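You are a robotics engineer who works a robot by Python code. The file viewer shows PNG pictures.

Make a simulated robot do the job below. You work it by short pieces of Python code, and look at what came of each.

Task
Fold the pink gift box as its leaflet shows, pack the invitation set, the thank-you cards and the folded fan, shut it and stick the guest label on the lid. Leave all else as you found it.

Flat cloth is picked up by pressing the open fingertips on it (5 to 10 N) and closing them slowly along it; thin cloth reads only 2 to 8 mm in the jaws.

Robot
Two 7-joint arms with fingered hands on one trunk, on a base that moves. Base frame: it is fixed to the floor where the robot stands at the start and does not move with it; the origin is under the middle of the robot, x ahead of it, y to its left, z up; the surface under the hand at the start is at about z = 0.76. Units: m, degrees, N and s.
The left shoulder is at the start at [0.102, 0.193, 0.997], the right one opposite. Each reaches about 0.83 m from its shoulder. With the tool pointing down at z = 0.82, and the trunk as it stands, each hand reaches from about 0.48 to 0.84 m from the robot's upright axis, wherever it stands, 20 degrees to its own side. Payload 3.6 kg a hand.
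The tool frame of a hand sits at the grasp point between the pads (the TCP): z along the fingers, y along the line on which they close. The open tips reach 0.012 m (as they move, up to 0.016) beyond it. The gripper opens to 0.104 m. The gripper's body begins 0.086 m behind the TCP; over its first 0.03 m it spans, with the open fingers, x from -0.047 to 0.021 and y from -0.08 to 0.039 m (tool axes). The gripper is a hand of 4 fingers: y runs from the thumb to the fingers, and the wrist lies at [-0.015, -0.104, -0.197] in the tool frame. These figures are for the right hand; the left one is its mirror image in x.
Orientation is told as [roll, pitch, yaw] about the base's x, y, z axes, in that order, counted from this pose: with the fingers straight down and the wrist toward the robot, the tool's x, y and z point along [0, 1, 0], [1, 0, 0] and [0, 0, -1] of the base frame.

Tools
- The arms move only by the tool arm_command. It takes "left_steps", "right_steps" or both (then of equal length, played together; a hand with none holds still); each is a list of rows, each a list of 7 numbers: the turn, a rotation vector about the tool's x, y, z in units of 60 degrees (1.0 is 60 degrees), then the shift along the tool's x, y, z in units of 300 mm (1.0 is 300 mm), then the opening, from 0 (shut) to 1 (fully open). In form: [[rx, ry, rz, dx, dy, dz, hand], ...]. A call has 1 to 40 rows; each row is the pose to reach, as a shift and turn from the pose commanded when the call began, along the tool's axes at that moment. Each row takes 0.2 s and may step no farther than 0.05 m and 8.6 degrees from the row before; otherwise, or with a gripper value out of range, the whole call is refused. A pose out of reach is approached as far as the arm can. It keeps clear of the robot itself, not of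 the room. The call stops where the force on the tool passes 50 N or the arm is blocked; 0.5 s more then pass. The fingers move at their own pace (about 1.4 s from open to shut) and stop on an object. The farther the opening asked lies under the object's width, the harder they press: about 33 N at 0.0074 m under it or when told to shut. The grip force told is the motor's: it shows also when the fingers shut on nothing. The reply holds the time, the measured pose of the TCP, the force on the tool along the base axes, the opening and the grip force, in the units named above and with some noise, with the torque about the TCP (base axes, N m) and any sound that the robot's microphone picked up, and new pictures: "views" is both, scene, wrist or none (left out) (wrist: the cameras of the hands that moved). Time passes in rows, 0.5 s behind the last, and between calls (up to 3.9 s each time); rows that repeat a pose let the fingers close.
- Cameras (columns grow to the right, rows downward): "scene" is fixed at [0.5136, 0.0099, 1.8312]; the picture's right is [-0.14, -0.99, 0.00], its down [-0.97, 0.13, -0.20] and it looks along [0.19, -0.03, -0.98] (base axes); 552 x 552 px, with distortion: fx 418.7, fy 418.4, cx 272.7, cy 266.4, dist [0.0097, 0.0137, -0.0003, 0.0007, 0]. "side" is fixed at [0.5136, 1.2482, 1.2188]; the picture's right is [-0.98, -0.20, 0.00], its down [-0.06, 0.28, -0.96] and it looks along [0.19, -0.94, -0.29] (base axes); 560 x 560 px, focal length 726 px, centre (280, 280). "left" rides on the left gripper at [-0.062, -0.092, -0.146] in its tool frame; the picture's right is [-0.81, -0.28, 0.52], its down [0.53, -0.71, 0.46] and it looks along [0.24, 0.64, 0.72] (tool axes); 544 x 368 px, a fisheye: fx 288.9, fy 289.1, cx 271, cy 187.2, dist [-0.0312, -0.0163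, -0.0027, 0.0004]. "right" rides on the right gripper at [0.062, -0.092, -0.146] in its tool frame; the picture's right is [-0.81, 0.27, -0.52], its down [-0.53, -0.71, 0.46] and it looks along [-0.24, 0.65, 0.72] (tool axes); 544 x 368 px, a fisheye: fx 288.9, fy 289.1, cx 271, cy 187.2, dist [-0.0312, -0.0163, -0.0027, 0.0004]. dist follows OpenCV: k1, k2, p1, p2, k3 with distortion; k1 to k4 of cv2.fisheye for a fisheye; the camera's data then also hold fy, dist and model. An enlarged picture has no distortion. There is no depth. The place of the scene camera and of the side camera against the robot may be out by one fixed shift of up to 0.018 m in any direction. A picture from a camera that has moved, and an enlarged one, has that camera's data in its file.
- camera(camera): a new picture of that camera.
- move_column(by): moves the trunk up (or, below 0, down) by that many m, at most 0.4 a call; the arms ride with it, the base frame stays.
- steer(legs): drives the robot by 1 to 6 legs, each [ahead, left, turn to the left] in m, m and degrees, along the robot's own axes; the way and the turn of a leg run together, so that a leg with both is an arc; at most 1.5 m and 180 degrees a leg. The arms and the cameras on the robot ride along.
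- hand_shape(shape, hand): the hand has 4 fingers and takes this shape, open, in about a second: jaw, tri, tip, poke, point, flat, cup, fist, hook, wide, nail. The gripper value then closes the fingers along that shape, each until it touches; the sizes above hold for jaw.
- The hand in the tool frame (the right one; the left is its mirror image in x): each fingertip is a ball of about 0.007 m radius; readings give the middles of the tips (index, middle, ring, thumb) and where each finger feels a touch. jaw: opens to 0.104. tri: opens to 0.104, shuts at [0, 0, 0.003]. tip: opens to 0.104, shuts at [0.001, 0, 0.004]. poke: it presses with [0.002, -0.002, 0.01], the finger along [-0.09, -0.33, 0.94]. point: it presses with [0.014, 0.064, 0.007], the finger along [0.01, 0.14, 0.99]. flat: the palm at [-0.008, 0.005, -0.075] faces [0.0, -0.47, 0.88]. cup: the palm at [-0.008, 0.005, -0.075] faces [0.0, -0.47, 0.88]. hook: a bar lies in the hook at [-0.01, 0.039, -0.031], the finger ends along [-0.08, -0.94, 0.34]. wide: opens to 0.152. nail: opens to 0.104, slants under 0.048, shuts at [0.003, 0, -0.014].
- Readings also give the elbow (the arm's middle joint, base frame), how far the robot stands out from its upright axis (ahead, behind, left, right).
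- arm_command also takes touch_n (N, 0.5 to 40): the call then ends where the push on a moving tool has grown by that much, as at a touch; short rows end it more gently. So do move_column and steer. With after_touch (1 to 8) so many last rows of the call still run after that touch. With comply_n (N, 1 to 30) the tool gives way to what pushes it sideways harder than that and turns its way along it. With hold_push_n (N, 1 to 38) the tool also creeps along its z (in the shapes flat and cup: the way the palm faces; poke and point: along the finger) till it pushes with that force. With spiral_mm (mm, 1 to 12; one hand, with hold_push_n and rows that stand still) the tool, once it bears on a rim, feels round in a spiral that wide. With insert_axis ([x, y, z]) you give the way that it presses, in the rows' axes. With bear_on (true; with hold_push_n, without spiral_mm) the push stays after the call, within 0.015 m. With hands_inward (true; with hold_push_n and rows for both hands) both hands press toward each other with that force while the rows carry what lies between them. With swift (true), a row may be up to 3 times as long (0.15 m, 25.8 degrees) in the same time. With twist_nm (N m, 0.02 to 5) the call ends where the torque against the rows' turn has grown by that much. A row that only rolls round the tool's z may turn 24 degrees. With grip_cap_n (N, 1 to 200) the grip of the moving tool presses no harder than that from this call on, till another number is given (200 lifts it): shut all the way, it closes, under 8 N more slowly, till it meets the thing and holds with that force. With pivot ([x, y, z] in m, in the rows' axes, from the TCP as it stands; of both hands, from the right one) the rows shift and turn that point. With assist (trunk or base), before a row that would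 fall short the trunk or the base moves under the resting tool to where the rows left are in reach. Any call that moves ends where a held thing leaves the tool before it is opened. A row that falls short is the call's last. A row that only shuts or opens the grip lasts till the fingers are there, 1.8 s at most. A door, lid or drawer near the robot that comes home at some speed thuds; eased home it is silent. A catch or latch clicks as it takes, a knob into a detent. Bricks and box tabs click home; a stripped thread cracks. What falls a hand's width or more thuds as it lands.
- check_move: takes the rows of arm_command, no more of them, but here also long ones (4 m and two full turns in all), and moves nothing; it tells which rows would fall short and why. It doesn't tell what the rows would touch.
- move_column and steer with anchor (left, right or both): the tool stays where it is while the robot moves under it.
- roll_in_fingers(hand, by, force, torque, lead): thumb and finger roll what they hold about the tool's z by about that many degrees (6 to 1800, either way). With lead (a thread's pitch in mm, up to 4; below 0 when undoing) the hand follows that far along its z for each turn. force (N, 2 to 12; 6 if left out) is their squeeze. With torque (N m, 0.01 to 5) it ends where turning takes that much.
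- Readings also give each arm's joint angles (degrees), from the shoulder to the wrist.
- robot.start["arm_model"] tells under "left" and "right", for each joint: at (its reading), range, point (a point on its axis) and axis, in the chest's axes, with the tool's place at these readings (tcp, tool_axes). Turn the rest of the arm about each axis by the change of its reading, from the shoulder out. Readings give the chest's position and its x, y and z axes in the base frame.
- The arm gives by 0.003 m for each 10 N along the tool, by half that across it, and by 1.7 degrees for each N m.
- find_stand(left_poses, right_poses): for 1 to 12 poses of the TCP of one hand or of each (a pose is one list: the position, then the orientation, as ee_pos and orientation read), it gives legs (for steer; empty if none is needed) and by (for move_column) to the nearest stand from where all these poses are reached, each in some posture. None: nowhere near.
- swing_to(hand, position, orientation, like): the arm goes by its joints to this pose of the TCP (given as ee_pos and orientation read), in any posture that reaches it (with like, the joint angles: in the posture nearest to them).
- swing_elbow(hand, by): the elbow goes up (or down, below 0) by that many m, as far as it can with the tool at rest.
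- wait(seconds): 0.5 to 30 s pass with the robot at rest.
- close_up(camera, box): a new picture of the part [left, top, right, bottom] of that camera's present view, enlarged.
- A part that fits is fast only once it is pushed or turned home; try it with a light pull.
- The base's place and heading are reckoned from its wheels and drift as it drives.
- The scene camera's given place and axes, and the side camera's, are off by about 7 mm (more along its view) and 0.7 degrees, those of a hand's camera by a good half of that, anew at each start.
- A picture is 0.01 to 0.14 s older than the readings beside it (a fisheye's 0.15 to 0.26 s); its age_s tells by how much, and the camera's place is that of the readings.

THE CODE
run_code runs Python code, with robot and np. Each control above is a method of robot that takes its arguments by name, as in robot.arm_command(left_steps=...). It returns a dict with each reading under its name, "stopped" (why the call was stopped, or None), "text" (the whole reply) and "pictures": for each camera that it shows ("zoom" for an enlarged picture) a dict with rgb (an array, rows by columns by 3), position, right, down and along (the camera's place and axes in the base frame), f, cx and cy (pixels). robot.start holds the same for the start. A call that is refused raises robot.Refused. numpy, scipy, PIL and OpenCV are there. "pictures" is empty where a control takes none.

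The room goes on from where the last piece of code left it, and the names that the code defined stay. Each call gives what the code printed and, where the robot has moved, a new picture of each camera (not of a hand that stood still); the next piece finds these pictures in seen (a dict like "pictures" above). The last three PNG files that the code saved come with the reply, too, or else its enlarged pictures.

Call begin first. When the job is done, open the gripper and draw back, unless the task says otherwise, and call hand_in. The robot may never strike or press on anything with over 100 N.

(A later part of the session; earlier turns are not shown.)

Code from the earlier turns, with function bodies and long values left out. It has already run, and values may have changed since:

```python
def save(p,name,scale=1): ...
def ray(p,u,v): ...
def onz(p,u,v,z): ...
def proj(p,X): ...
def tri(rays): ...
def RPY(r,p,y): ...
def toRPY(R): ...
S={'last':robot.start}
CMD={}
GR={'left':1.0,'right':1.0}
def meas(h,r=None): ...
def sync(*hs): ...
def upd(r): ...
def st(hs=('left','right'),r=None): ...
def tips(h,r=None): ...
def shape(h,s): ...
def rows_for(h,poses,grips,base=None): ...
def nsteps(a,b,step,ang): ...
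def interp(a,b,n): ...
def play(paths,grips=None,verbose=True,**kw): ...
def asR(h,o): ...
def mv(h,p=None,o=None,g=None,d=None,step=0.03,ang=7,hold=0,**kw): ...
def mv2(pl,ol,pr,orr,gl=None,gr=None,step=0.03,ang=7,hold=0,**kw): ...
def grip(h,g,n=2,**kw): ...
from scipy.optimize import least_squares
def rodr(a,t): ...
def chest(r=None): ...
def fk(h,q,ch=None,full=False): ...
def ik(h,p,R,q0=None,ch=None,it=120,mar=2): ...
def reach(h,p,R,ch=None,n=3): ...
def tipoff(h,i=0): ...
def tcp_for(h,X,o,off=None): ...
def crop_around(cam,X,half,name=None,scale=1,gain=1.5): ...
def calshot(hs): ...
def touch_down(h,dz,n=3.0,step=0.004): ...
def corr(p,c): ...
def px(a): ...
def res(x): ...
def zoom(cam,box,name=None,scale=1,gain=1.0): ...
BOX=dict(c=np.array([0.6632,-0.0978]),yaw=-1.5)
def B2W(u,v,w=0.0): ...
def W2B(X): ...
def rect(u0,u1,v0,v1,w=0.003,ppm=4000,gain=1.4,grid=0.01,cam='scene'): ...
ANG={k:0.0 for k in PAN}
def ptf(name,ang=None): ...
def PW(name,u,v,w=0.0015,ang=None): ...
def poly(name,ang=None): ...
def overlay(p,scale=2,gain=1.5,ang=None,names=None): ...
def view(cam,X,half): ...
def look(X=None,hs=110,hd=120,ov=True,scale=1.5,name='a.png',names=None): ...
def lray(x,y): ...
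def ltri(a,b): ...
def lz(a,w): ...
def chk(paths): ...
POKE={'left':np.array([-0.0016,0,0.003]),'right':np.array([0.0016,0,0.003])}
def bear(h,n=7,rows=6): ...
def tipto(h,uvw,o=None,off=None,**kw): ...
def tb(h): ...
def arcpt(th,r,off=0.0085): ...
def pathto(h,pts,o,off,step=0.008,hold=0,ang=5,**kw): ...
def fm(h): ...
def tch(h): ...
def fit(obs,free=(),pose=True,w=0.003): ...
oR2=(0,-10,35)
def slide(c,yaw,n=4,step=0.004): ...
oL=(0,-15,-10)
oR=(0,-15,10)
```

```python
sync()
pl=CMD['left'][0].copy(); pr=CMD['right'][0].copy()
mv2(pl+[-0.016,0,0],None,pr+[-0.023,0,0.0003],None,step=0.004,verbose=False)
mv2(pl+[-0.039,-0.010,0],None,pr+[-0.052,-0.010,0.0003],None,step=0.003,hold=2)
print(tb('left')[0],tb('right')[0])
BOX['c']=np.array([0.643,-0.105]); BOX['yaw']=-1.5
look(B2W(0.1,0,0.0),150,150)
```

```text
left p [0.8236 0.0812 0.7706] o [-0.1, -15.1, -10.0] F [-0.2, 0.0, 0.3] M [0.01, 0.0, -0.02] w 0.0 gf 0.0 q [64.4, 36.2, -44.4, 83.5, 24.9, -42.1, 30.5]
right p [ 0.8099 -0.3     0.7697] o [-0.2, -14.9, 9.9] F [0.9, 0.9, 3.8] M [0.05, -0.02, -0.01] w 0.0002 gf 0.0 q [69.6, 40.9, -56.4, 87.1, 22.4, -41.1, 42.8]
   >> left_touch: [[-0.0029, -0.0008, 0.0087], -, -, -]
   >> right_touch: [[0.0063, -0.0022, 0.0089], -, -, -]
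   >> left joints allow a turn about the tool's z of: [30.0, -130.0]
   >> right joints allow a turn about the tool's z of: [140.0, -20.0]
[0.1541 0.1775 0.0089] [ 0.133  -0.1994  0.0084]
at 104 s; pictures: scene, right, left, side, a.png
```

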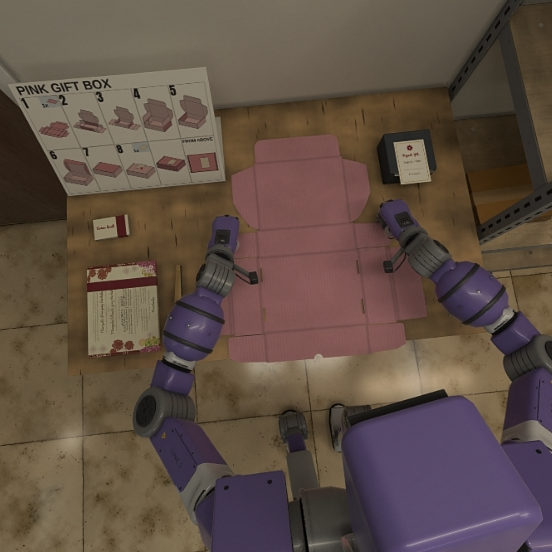

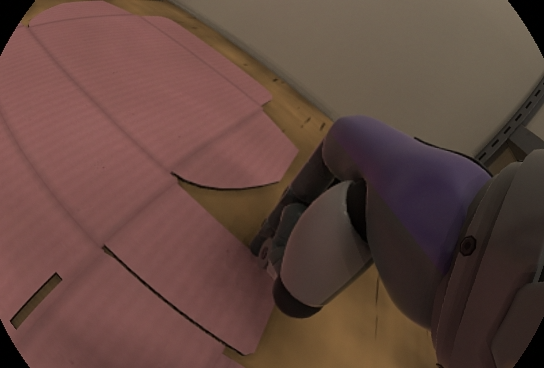

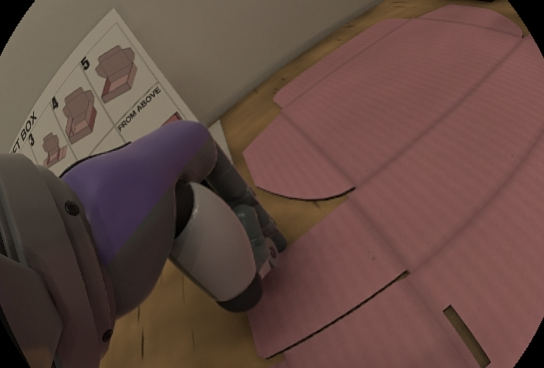

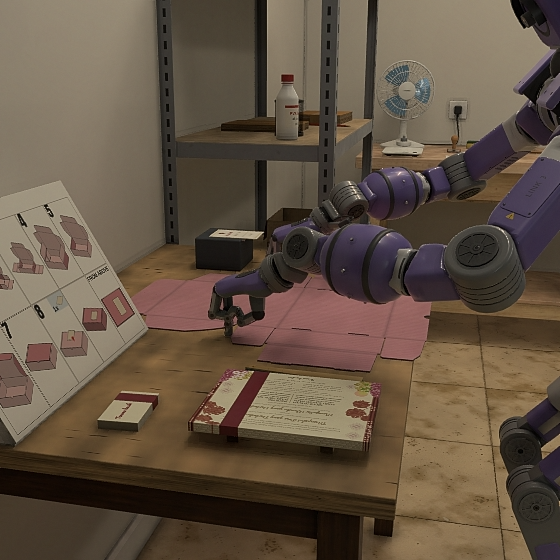

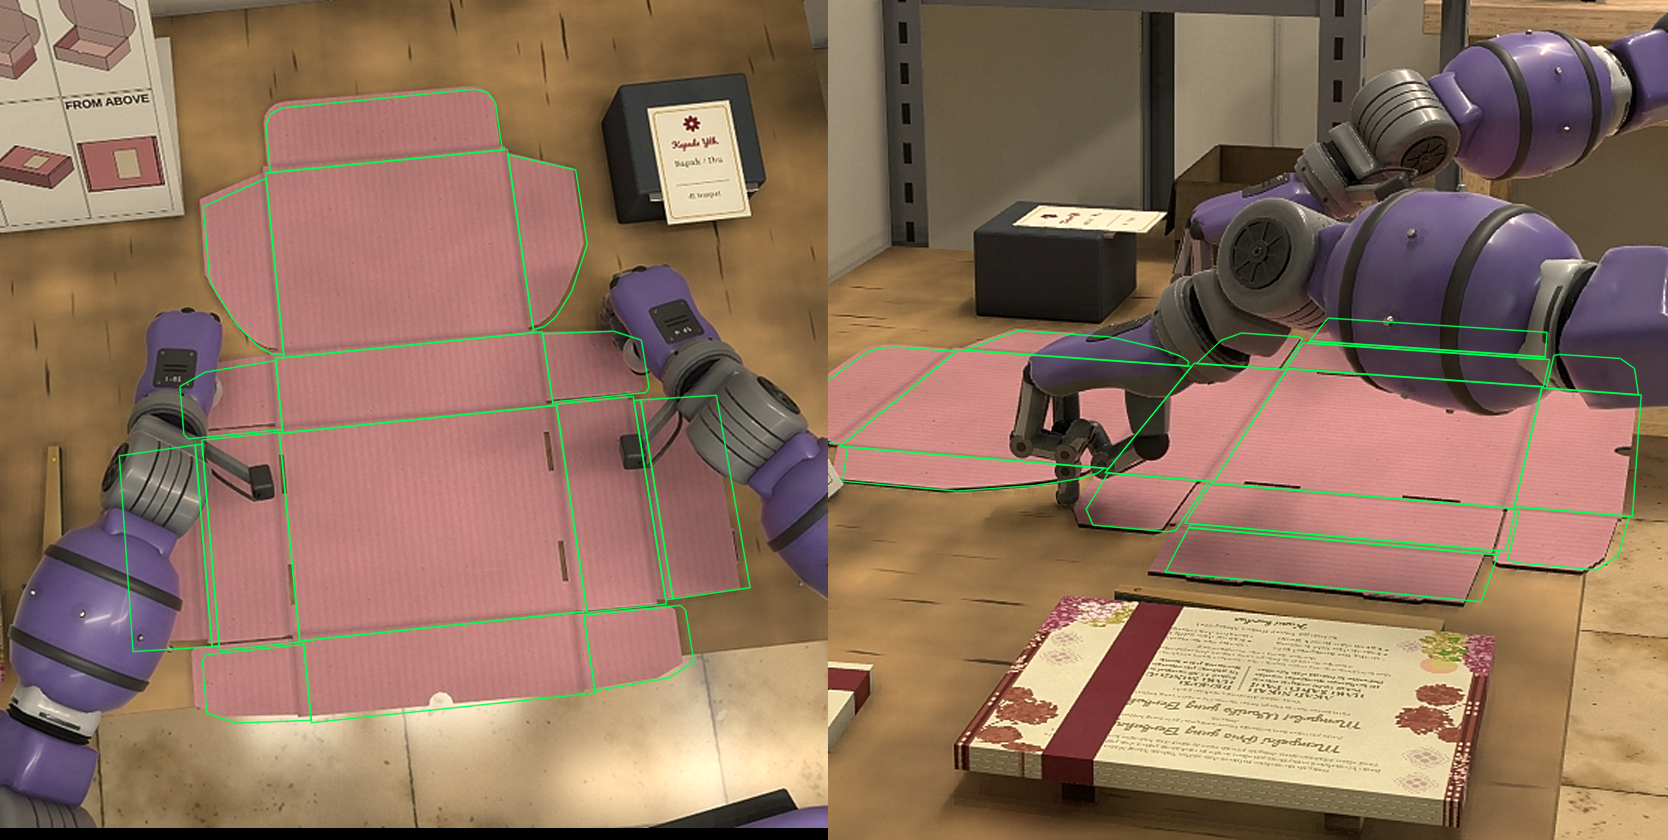

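```python
fit([('wR',.331,-.184,(575,170)),('wL',.331,.184,(199,200)),('eFR',-.152,-.221,(683,661)),('F',-.17,.1283,(298,714)),('base',.0515,-.125,(548,451)),('base',-.0515,-.125,(563,561))])
mv2(CMD['left'][0]+[0.004,0,0.05],None,CMD['right'][0]+[0.004,0,0.05],None,verbose=False)
oL=(0,-10,-80); oR=(0,-45,55)
mv2(tcp_for('left',B2W(-0.035,0.035,0.05),oL,POKE['left']),oL,[0.58,-0.30,0.86],(0,-30,45),verbose=False)
shape('right','tip'); grip('right',0.5,verbose=False); upd(robot.wait(seconds=0.5)); print(S['last']['right_fingertips'])
TH5=np.array(S['last']['right_fingertips'][3])
tipto('left',(-0.035,0.035,0.018),oL,POKE['left'],verbose=False)
touch_down('left',0.02,2.5); r=bear('left',11); print(tb('left')[0])
tipto('right',(-0.20,-0.045,0.05),oR,TH5)
tipto('right',(-0.20,-0.045,-0.016),oR,TH5,step=0.015,verbose=False)
tipto('right',(-0.166,-0.045,-0.016),oR,TH5,step=0.004,touch_n=2)
print(tb('right'))
look(B2W(-0.08,0,0.02),100,100)
```

```text
BOX {'c': array([ 0.6473, -0.0974]), 'yaw': -2.5205791295484943} {} res mm [2.3 1.8 1.5 1.9 0.8 0.4]
[[0.0004, 0.0324, 0.0043], [-0.0087, -0.004, -0.0469], [-0.0248, -0.0067, -0.0546], [0.0003, -0.0335, 0.0032]]
left p [ 0.6158 -0.0611  0.7728] o [-0.2, -10.0, -79.9] F [-2.7, 0.4, 10.1] M [-0.04, 0.07, -0.05] w 0.0 gf 0.0 q [69.2, 45.6, -62.8, 103.5, 84.6, -47.3, -41.4]
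   >> left_touch: [[-0.0053, 0.0042, 0.0107], -, -, -]
   >> left joints allow a turn about the tool's z of: [160.0, -160.0]
[-0.0348  0.0339  0.0111]
right p [ 0.4568 -0.1183  0.8351] o [-0.3, -44.8, 55.1] F [1.1, -0.8, 0.1] M [-0.01, -0.01, 0.04] w 0.0508 gf 0.0 q [7.2, 50.8, -39.2, 136.9, -11.4, -4.2, 30.3]
   >> left_touch: [[-0.005, 0.0035, 0.0117], -, -, -]
   >> right joints allow a turn about the tool's z of: [40.0, -100.0]
right p [ 0.4939 -0.1157  0.7692] o [0.3, -45.3, 54.9] F [0.0, -0.6, -1.3] M [0.04, 0.04, 0.0] w 0.0508 gf 0.0 q [15.4, 44.9, -43.5, 119.8, -11.0, 5.5, 30.7]
   >> left_touch: [[-0.0054, 0.0042, 0.0112], -, -, -]
   >> right joints allow a turn about the tool's z of: [50.0, -250.0]
[[-0.1389 -0.003   0.03  ]
 [-0.1643 -0.0603  0.0401]
 [-0.1547 -0.0751  0.0436]
 [-0.1642 -0.0428 -0.0161]]
at 121 s; pictures: scene, right, left, side, a.png
```

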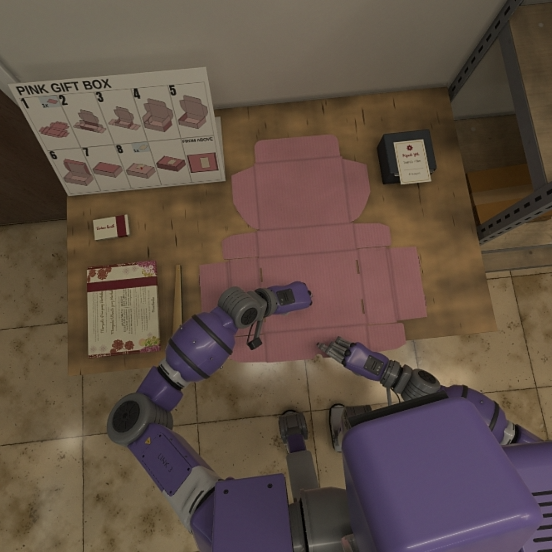

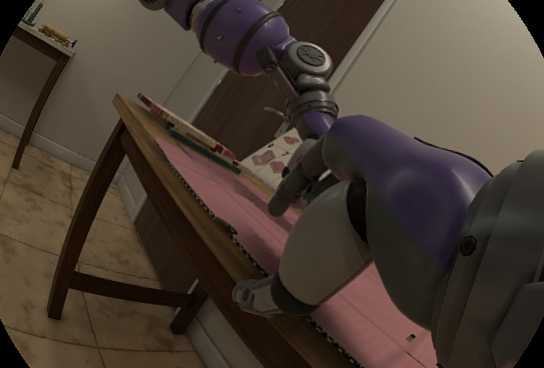

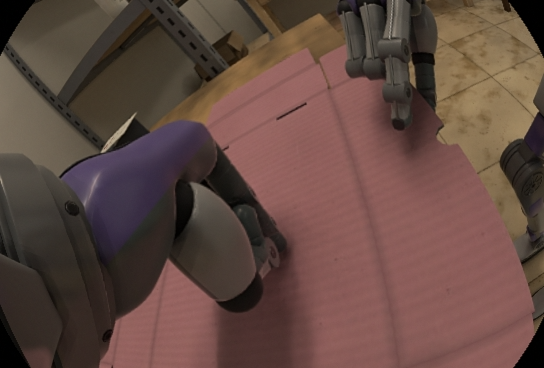

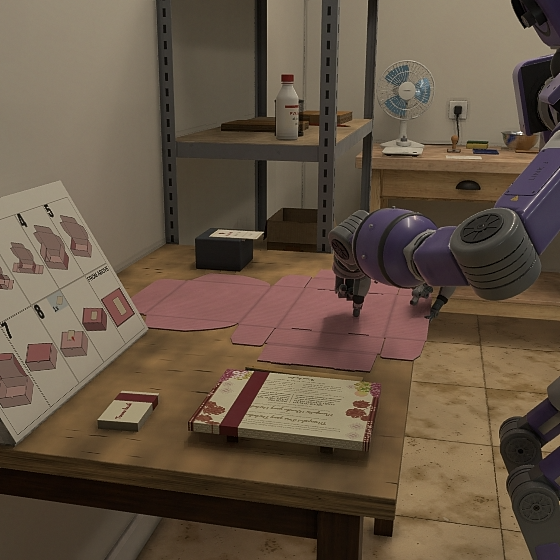

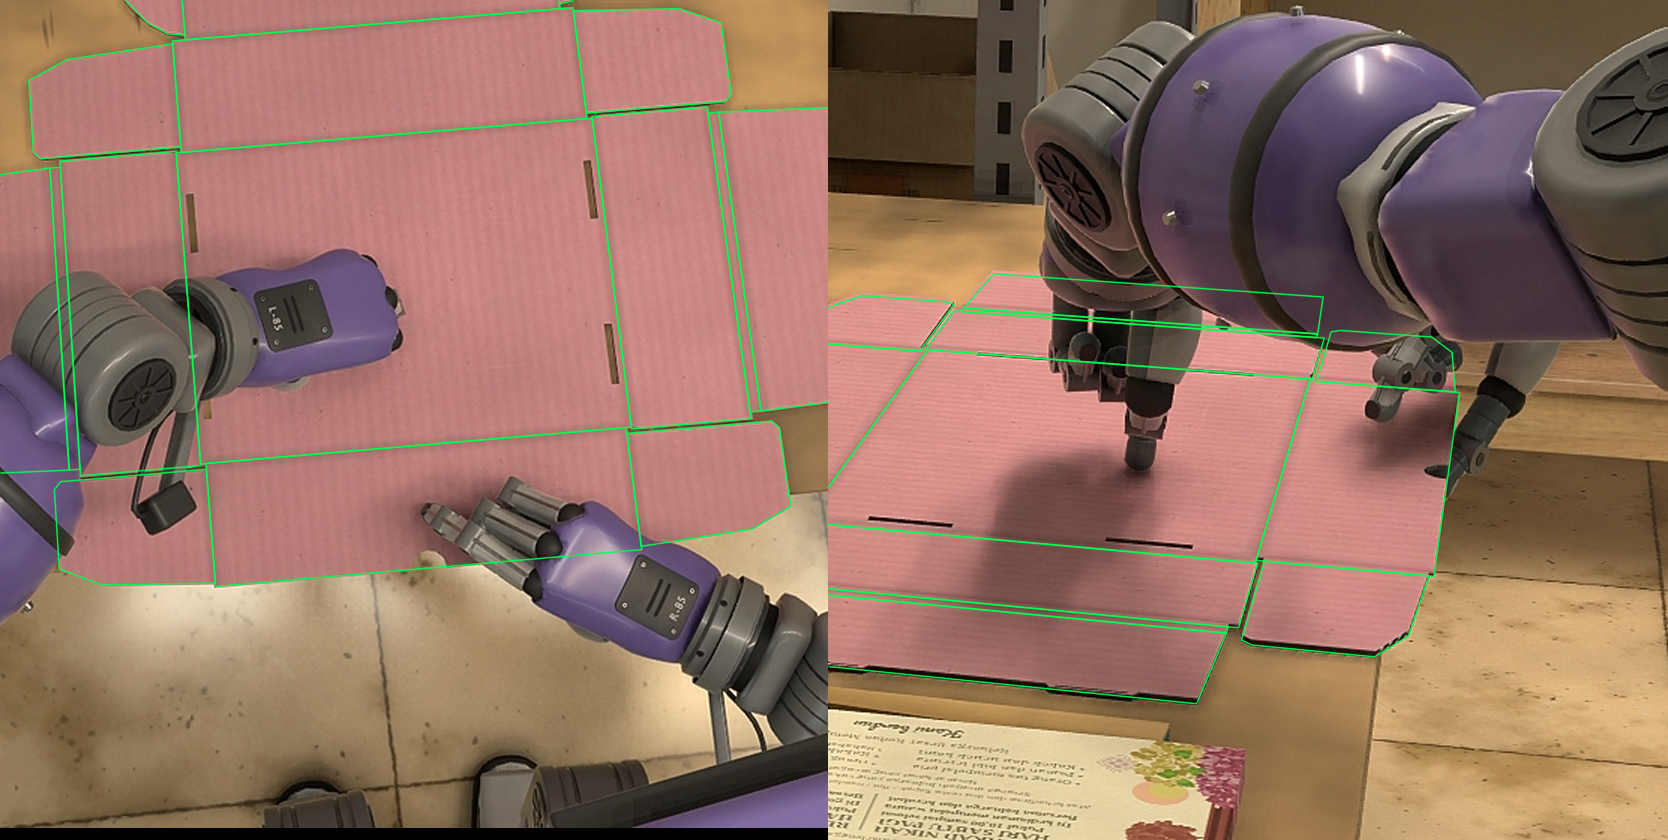

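```python
def fb(h):
    f=fm(h); a=np.radians(BOX['yaw']); return np.array([np.cos(a)*f[0]+np.sin(a)*f[1],-np.sin(a)*f[0]+np.cos(a)*f[1],f[2]]).round(1)
pathto('right',[(-0.170,-0.045,-0.006),(-0.170,-0.045,0.004)],oR,TH5,step=0.004,hold=3,verbose=False); print(tb('right')[3],fb('right'),tch('right'),fb('left'))
for th,r_ in [(15,0.071),(30,0.070),(45,0.068),(60,0.065)]:
    a,w=arcpt(th,r_); pathto('right',[(-0.097+a,-0.045,w)],oR,TH5,step=0.005,hold=3,verbose=False); print(th,tb('right')[3],fb('right'),tch('right'),fb('left'),tb('left')[0])
    if np.linalg.norm(fb('right'))>9: break
ANG['F']=th
look(B2W(-0.08,0,0.02),100,100)
```

```text
[-0.1715 -0.046   0.0023] [-1.1  0.  -2. ] [None, None, None, [-0.0026, -0.0317, -0.0054]] [-2.5  0.6 11.8]
15 [-0.1688 -0.0462  0.0098] [-2.5 -0.9 -3. ] [None, None, None, [-0.0033, -0.0321, -0.0042]] [-0.5  0.7 11.9] [-0.034   0.032   0.0115]
30 [-0.1637 -0.0459  0.0276] [-1.7 -0.6 -4.1] [None, None, None, [-0.0039, -0.0311, -0.0022]] [-0.7 -0.4 11.7] [-0.033   0.0328  0.0105]
45 [-0.1524 -0.0451  0.0438] [-2.8 -0.8 -3.7] [None, None, None, [-0.0034, -0.0304, -0.0008]] [ 1.  -0.8 10.2] [-0.0326  0.033   0.0109]
60 [-0.1385 -0.0443  0.0544] [-3.9 -0.3 -2.6] [None, None, None, [-0.0033, -0.0291, 0.004]] [ 2.2  1.  12.2] [-0.0327  0.034   0.011 ]
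at 131 s; pictures: scene, right, side, a.png
```

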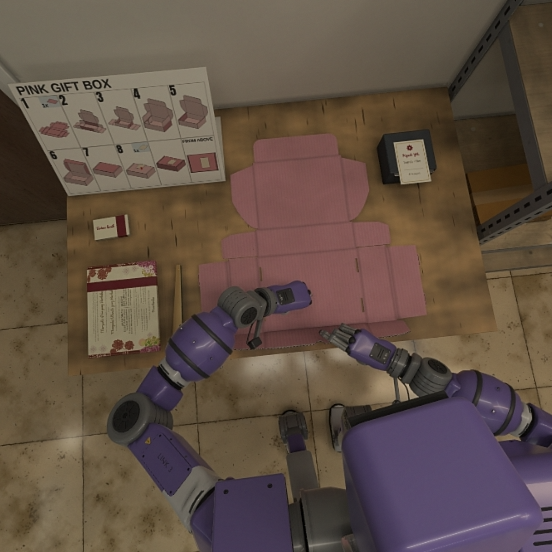

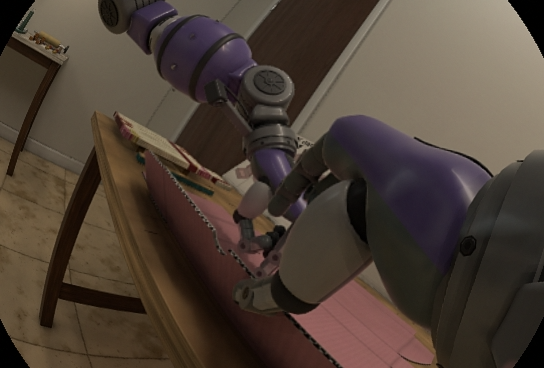

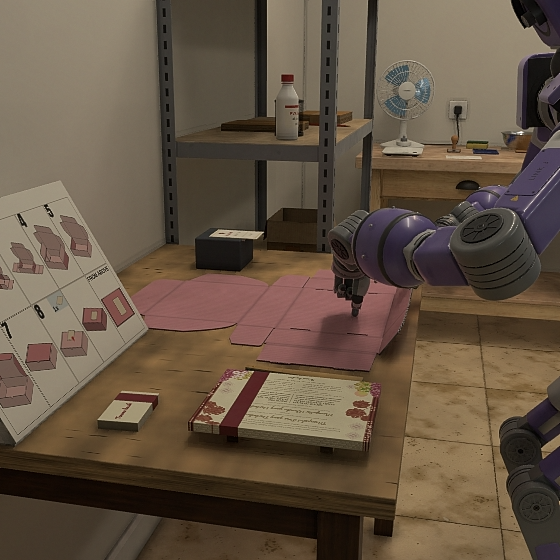

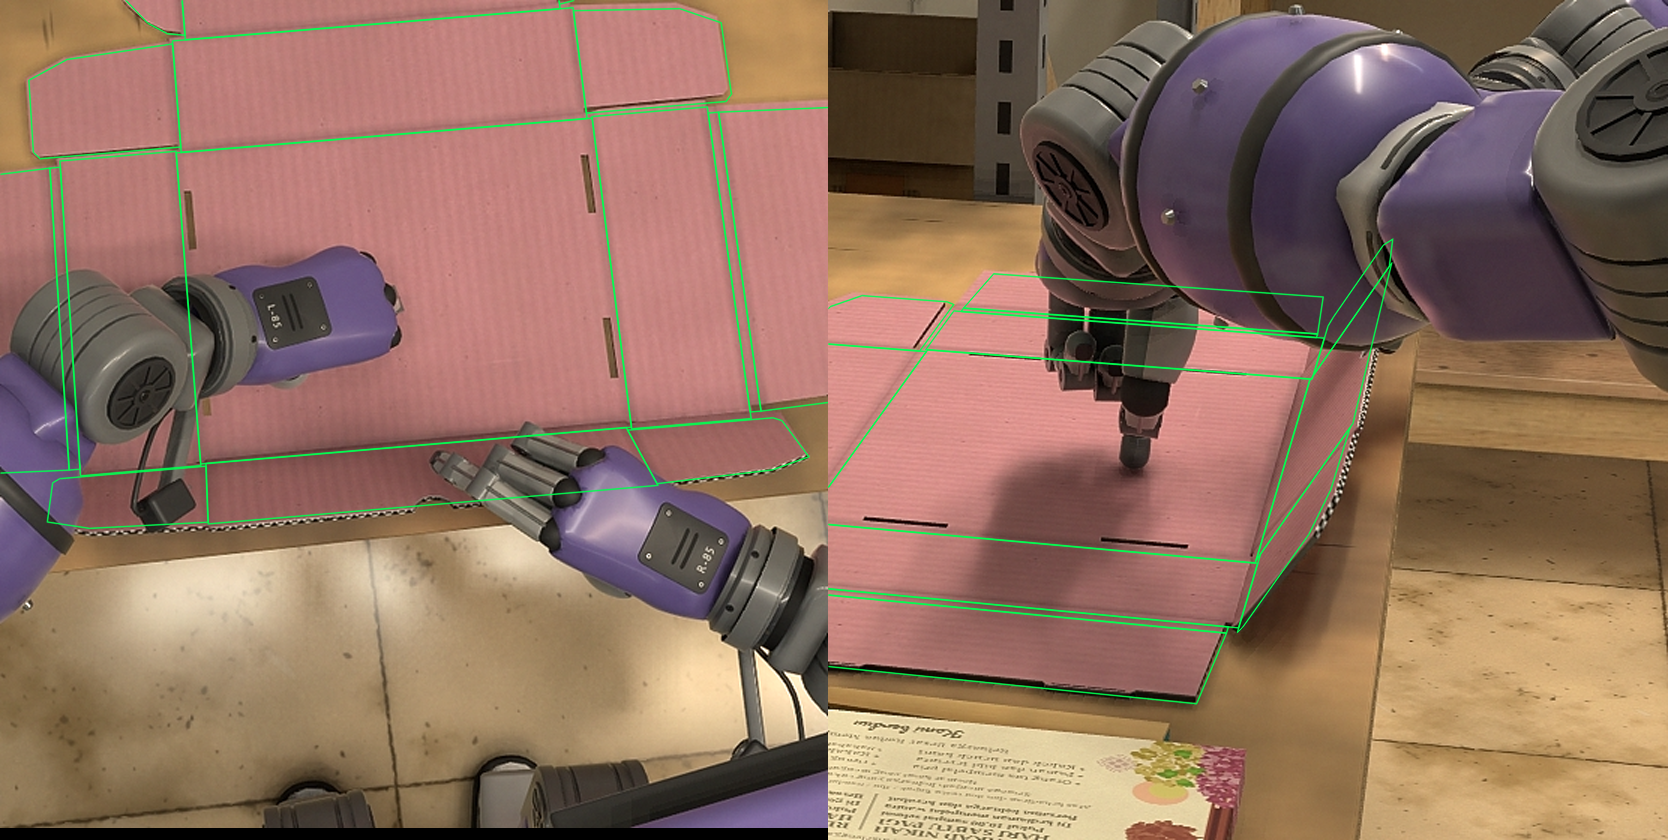

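```python
BOX['c']+=np.array([0.002,0.001])
for th,r_ in [(75,0.063),(88,0.062),(100,0.062)]:
    a,w=arcpt(th,r_); pathto('right',[(-0.097+a,-0.045,w)],oR,TH5,step=0.005,hold=3,verbose=False); print(th,tb('right')[3],fb('right'),tch('right'),fb('left'),tb('left')[0])
    if np.linalg.norm(fb('right'))>9: break
ANG['F']=th
look(B2W(-0.08,0,0.02),100,100,name='b.png')
for th in (92,84,76,68,60):
    a,w=arcpt(th,0.062); pathto('right',[(-0.097+a,-0.045,w)],oR,TH5,step=0.005,hold=3,verbose=False); print(th,tb('right')[3],fb('right'),tch('right'))
look(B2W(-0.08,0,0.02),100,100)
```

```text
75 [-0.1215 -0.0446  0.0624] [-4.6 -0.5  0.3] [None, None, None, [-0.0045, -0.0304, 0.0048]] [ 3.1 -0.9 10.6] [-0.0351  0.0333  0.0108]
88 [-0.1106 -0.0445  0.066 ] [-4.1 -0.1 -0.1] [None, None, None, [-0.0051, -0.0304, 0.0053]] [ 2.3 -2.6  9.7] [-0.0381  0.0411  0.0119]
100 [-0.0952 -0.0453  0.0649] [-3.4 -0.4  0.1] [None, None, None, [-0.0046, -0.0347, 0.0105]] [-0.2  0.  11. ] [-0.0407  0.0457  0.0119]
92 [-0.1031 -0.0446  0.0654] [-2.2 -0.5 -0.8] [None, None, None, [-0.0067, -0.0302, 0.005]]
84 [-0.1119 -0.0437  0.0622] [-1.8 -0.6  0.2] [None, None, None, [-0.0065, -0.0301, 0.0046]]
76 [-0.1204 -0.0462  0.0598] [-1.   0.4 -0. ] [None, None, None, [-0.0047, -0.0297, 0.0042]]
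68 [-0.1282 -0.0447  0.056 ] [ 0.1 -0.3 -0.2] None
60 [-0.1349 -0.0442  0.052 ] [-0.1 -0.  -0. ] None
at 142 s; pictures: scene, right, side, b.png, a.png
```

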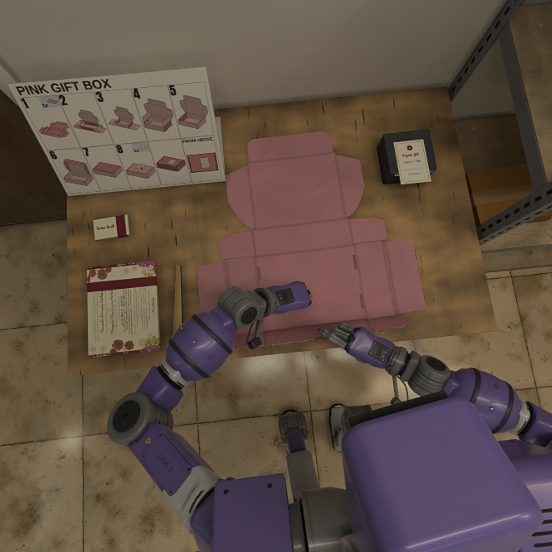

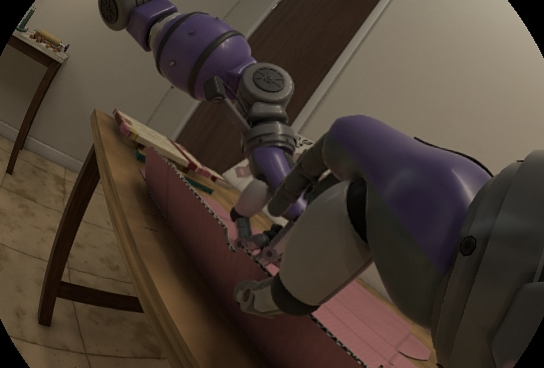

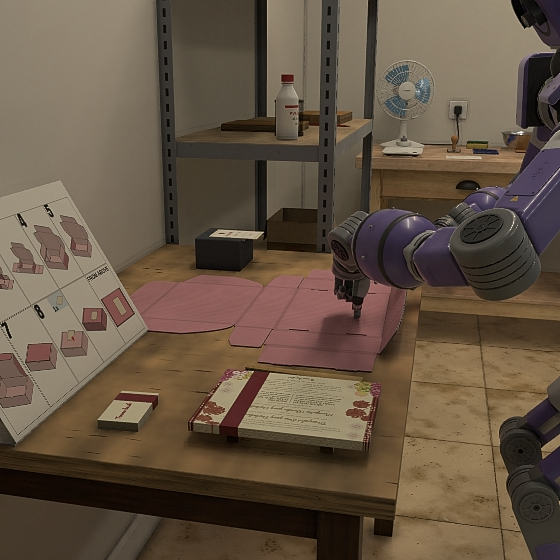

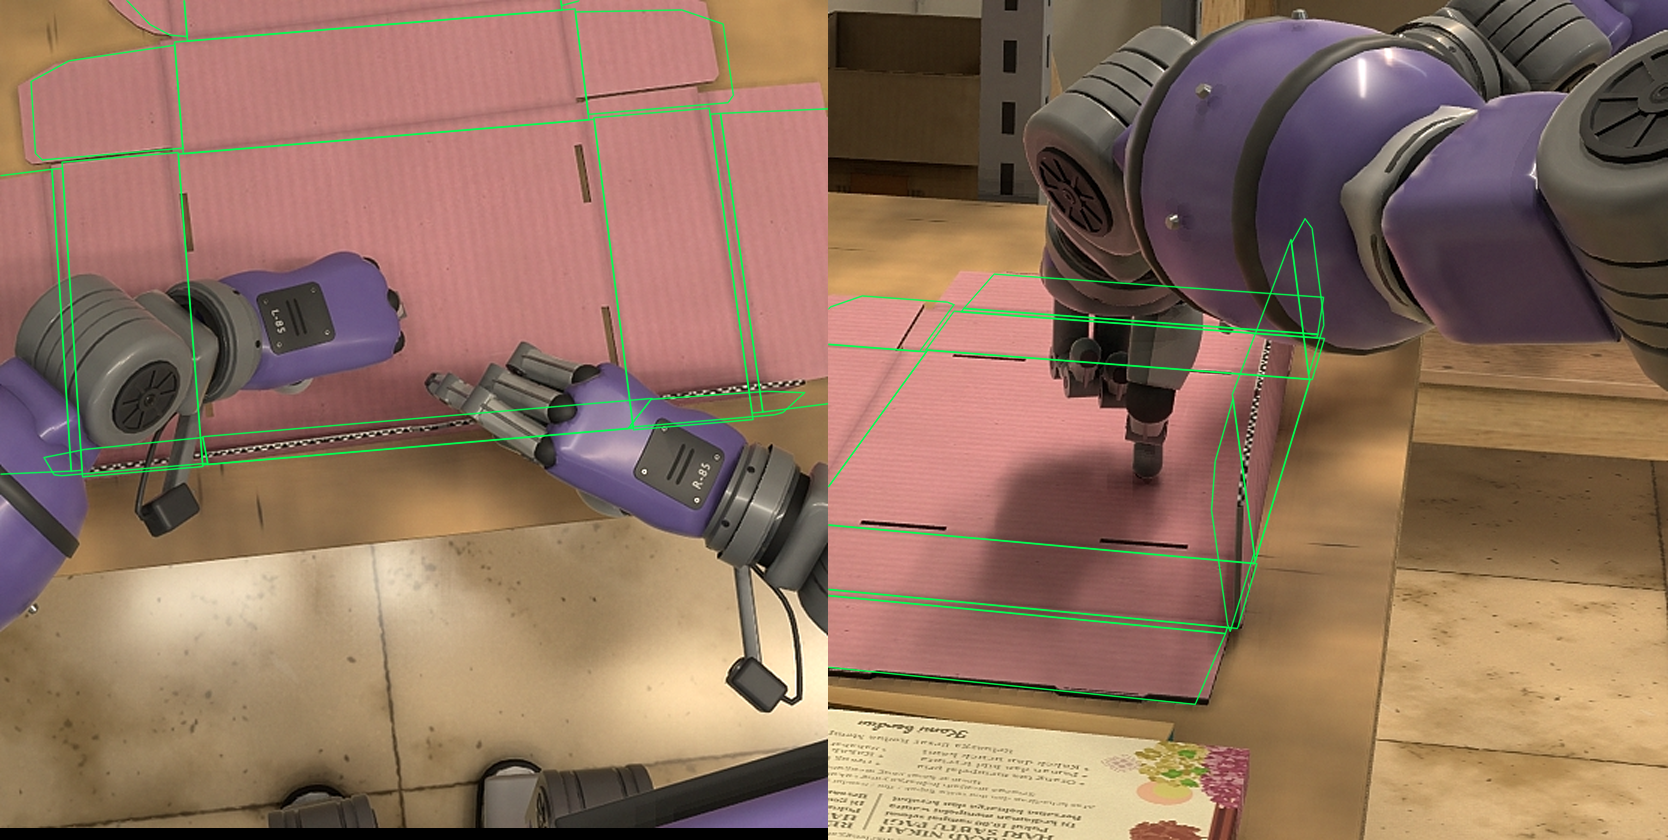

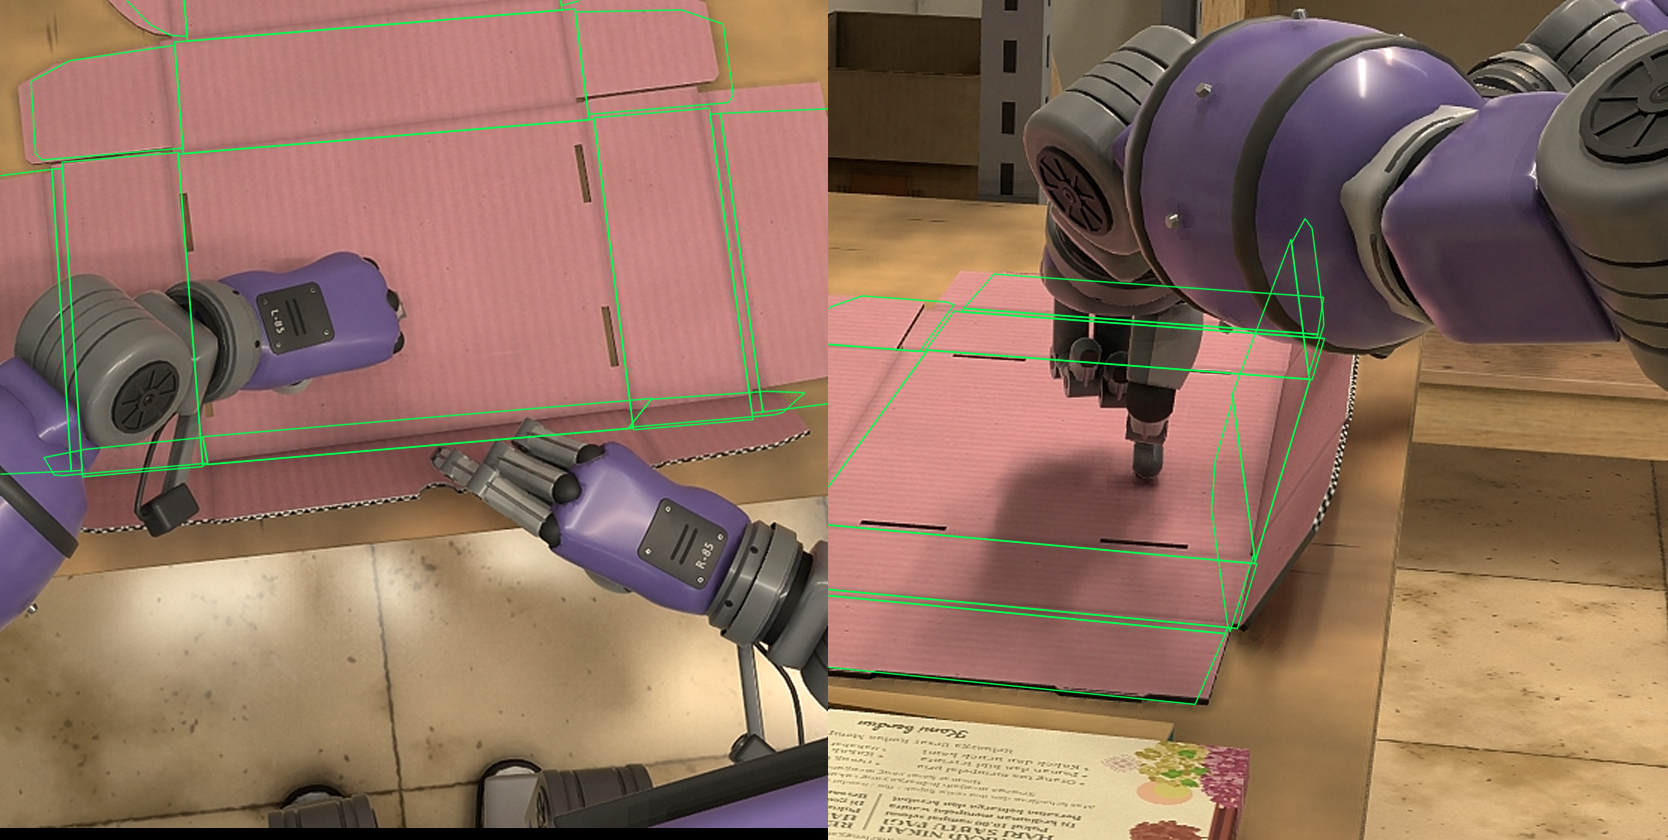

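```python
ANG['F']=59
fit([('iR',.091,-.283,(821,83)),('eBL',.152,.221,(18,85)),('base',.0515,-.125,(583,173)),('base',-.0515,-.125,(610,336)),('base',.0515,.125,(188,222)),('eFR',-.152,-.221,(810,432)),('iL',-.091,.283,(1211,698))],free=['F'])
mv('right',d=[-0.015,-0.02,0.0],verbose=False)
mv('right',[0.50,-0.27,0.86],verbose=False)
sync('left'); mv('left',d=[0,0,0.05],verbose=False)
oL=(0,-15,-30)
tipto('left',(0.135,0.245,0.05),oL,POKE['left'],verbose=False)
tipto('left',(0.135,0.245,0.016),oL,POKE['left'],verbose=False)
touch_down('left',0.02,1.5,step=0.002); print(tb('left')[0])
mv('left',d=[0,-0.036,0],step=0.004); print(tb('left')[0])
mv('left',d=[0,0.01,0.05],verbose=False)
look(B2W(0.1,0,0.0),150,150)
```

```text
BOX {'c': array([ 0.6553, -0.0945]), 'yaw': -0.2752655290720641} {'F': 57.9} res mm [0.4 0.5 0.5 0.4 0.7 0.4 1. ]
[0.137  0.2437 0.0075]
left p [0.7931 0.1134 0.769 ] o [-0.1, -15.1, -30.0] F [-0.4, 0.6, 2.2] M [-0.03, -0.05, -0.02] w 0.0 gf 0.1 q [68.1, 48.5, -52.9, 81.3, 68.5, -29.0, -10.6]
   >> left_touch: [[-0.0047, 0.0066, 0.0116], -, -, -]
   >> left joints allow a turn about the tool's z of: [0.0, 0.0]
[0.1396 0.2042 0.0064]
at 153 s; pictures: scene, right, left, side, a.png
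```

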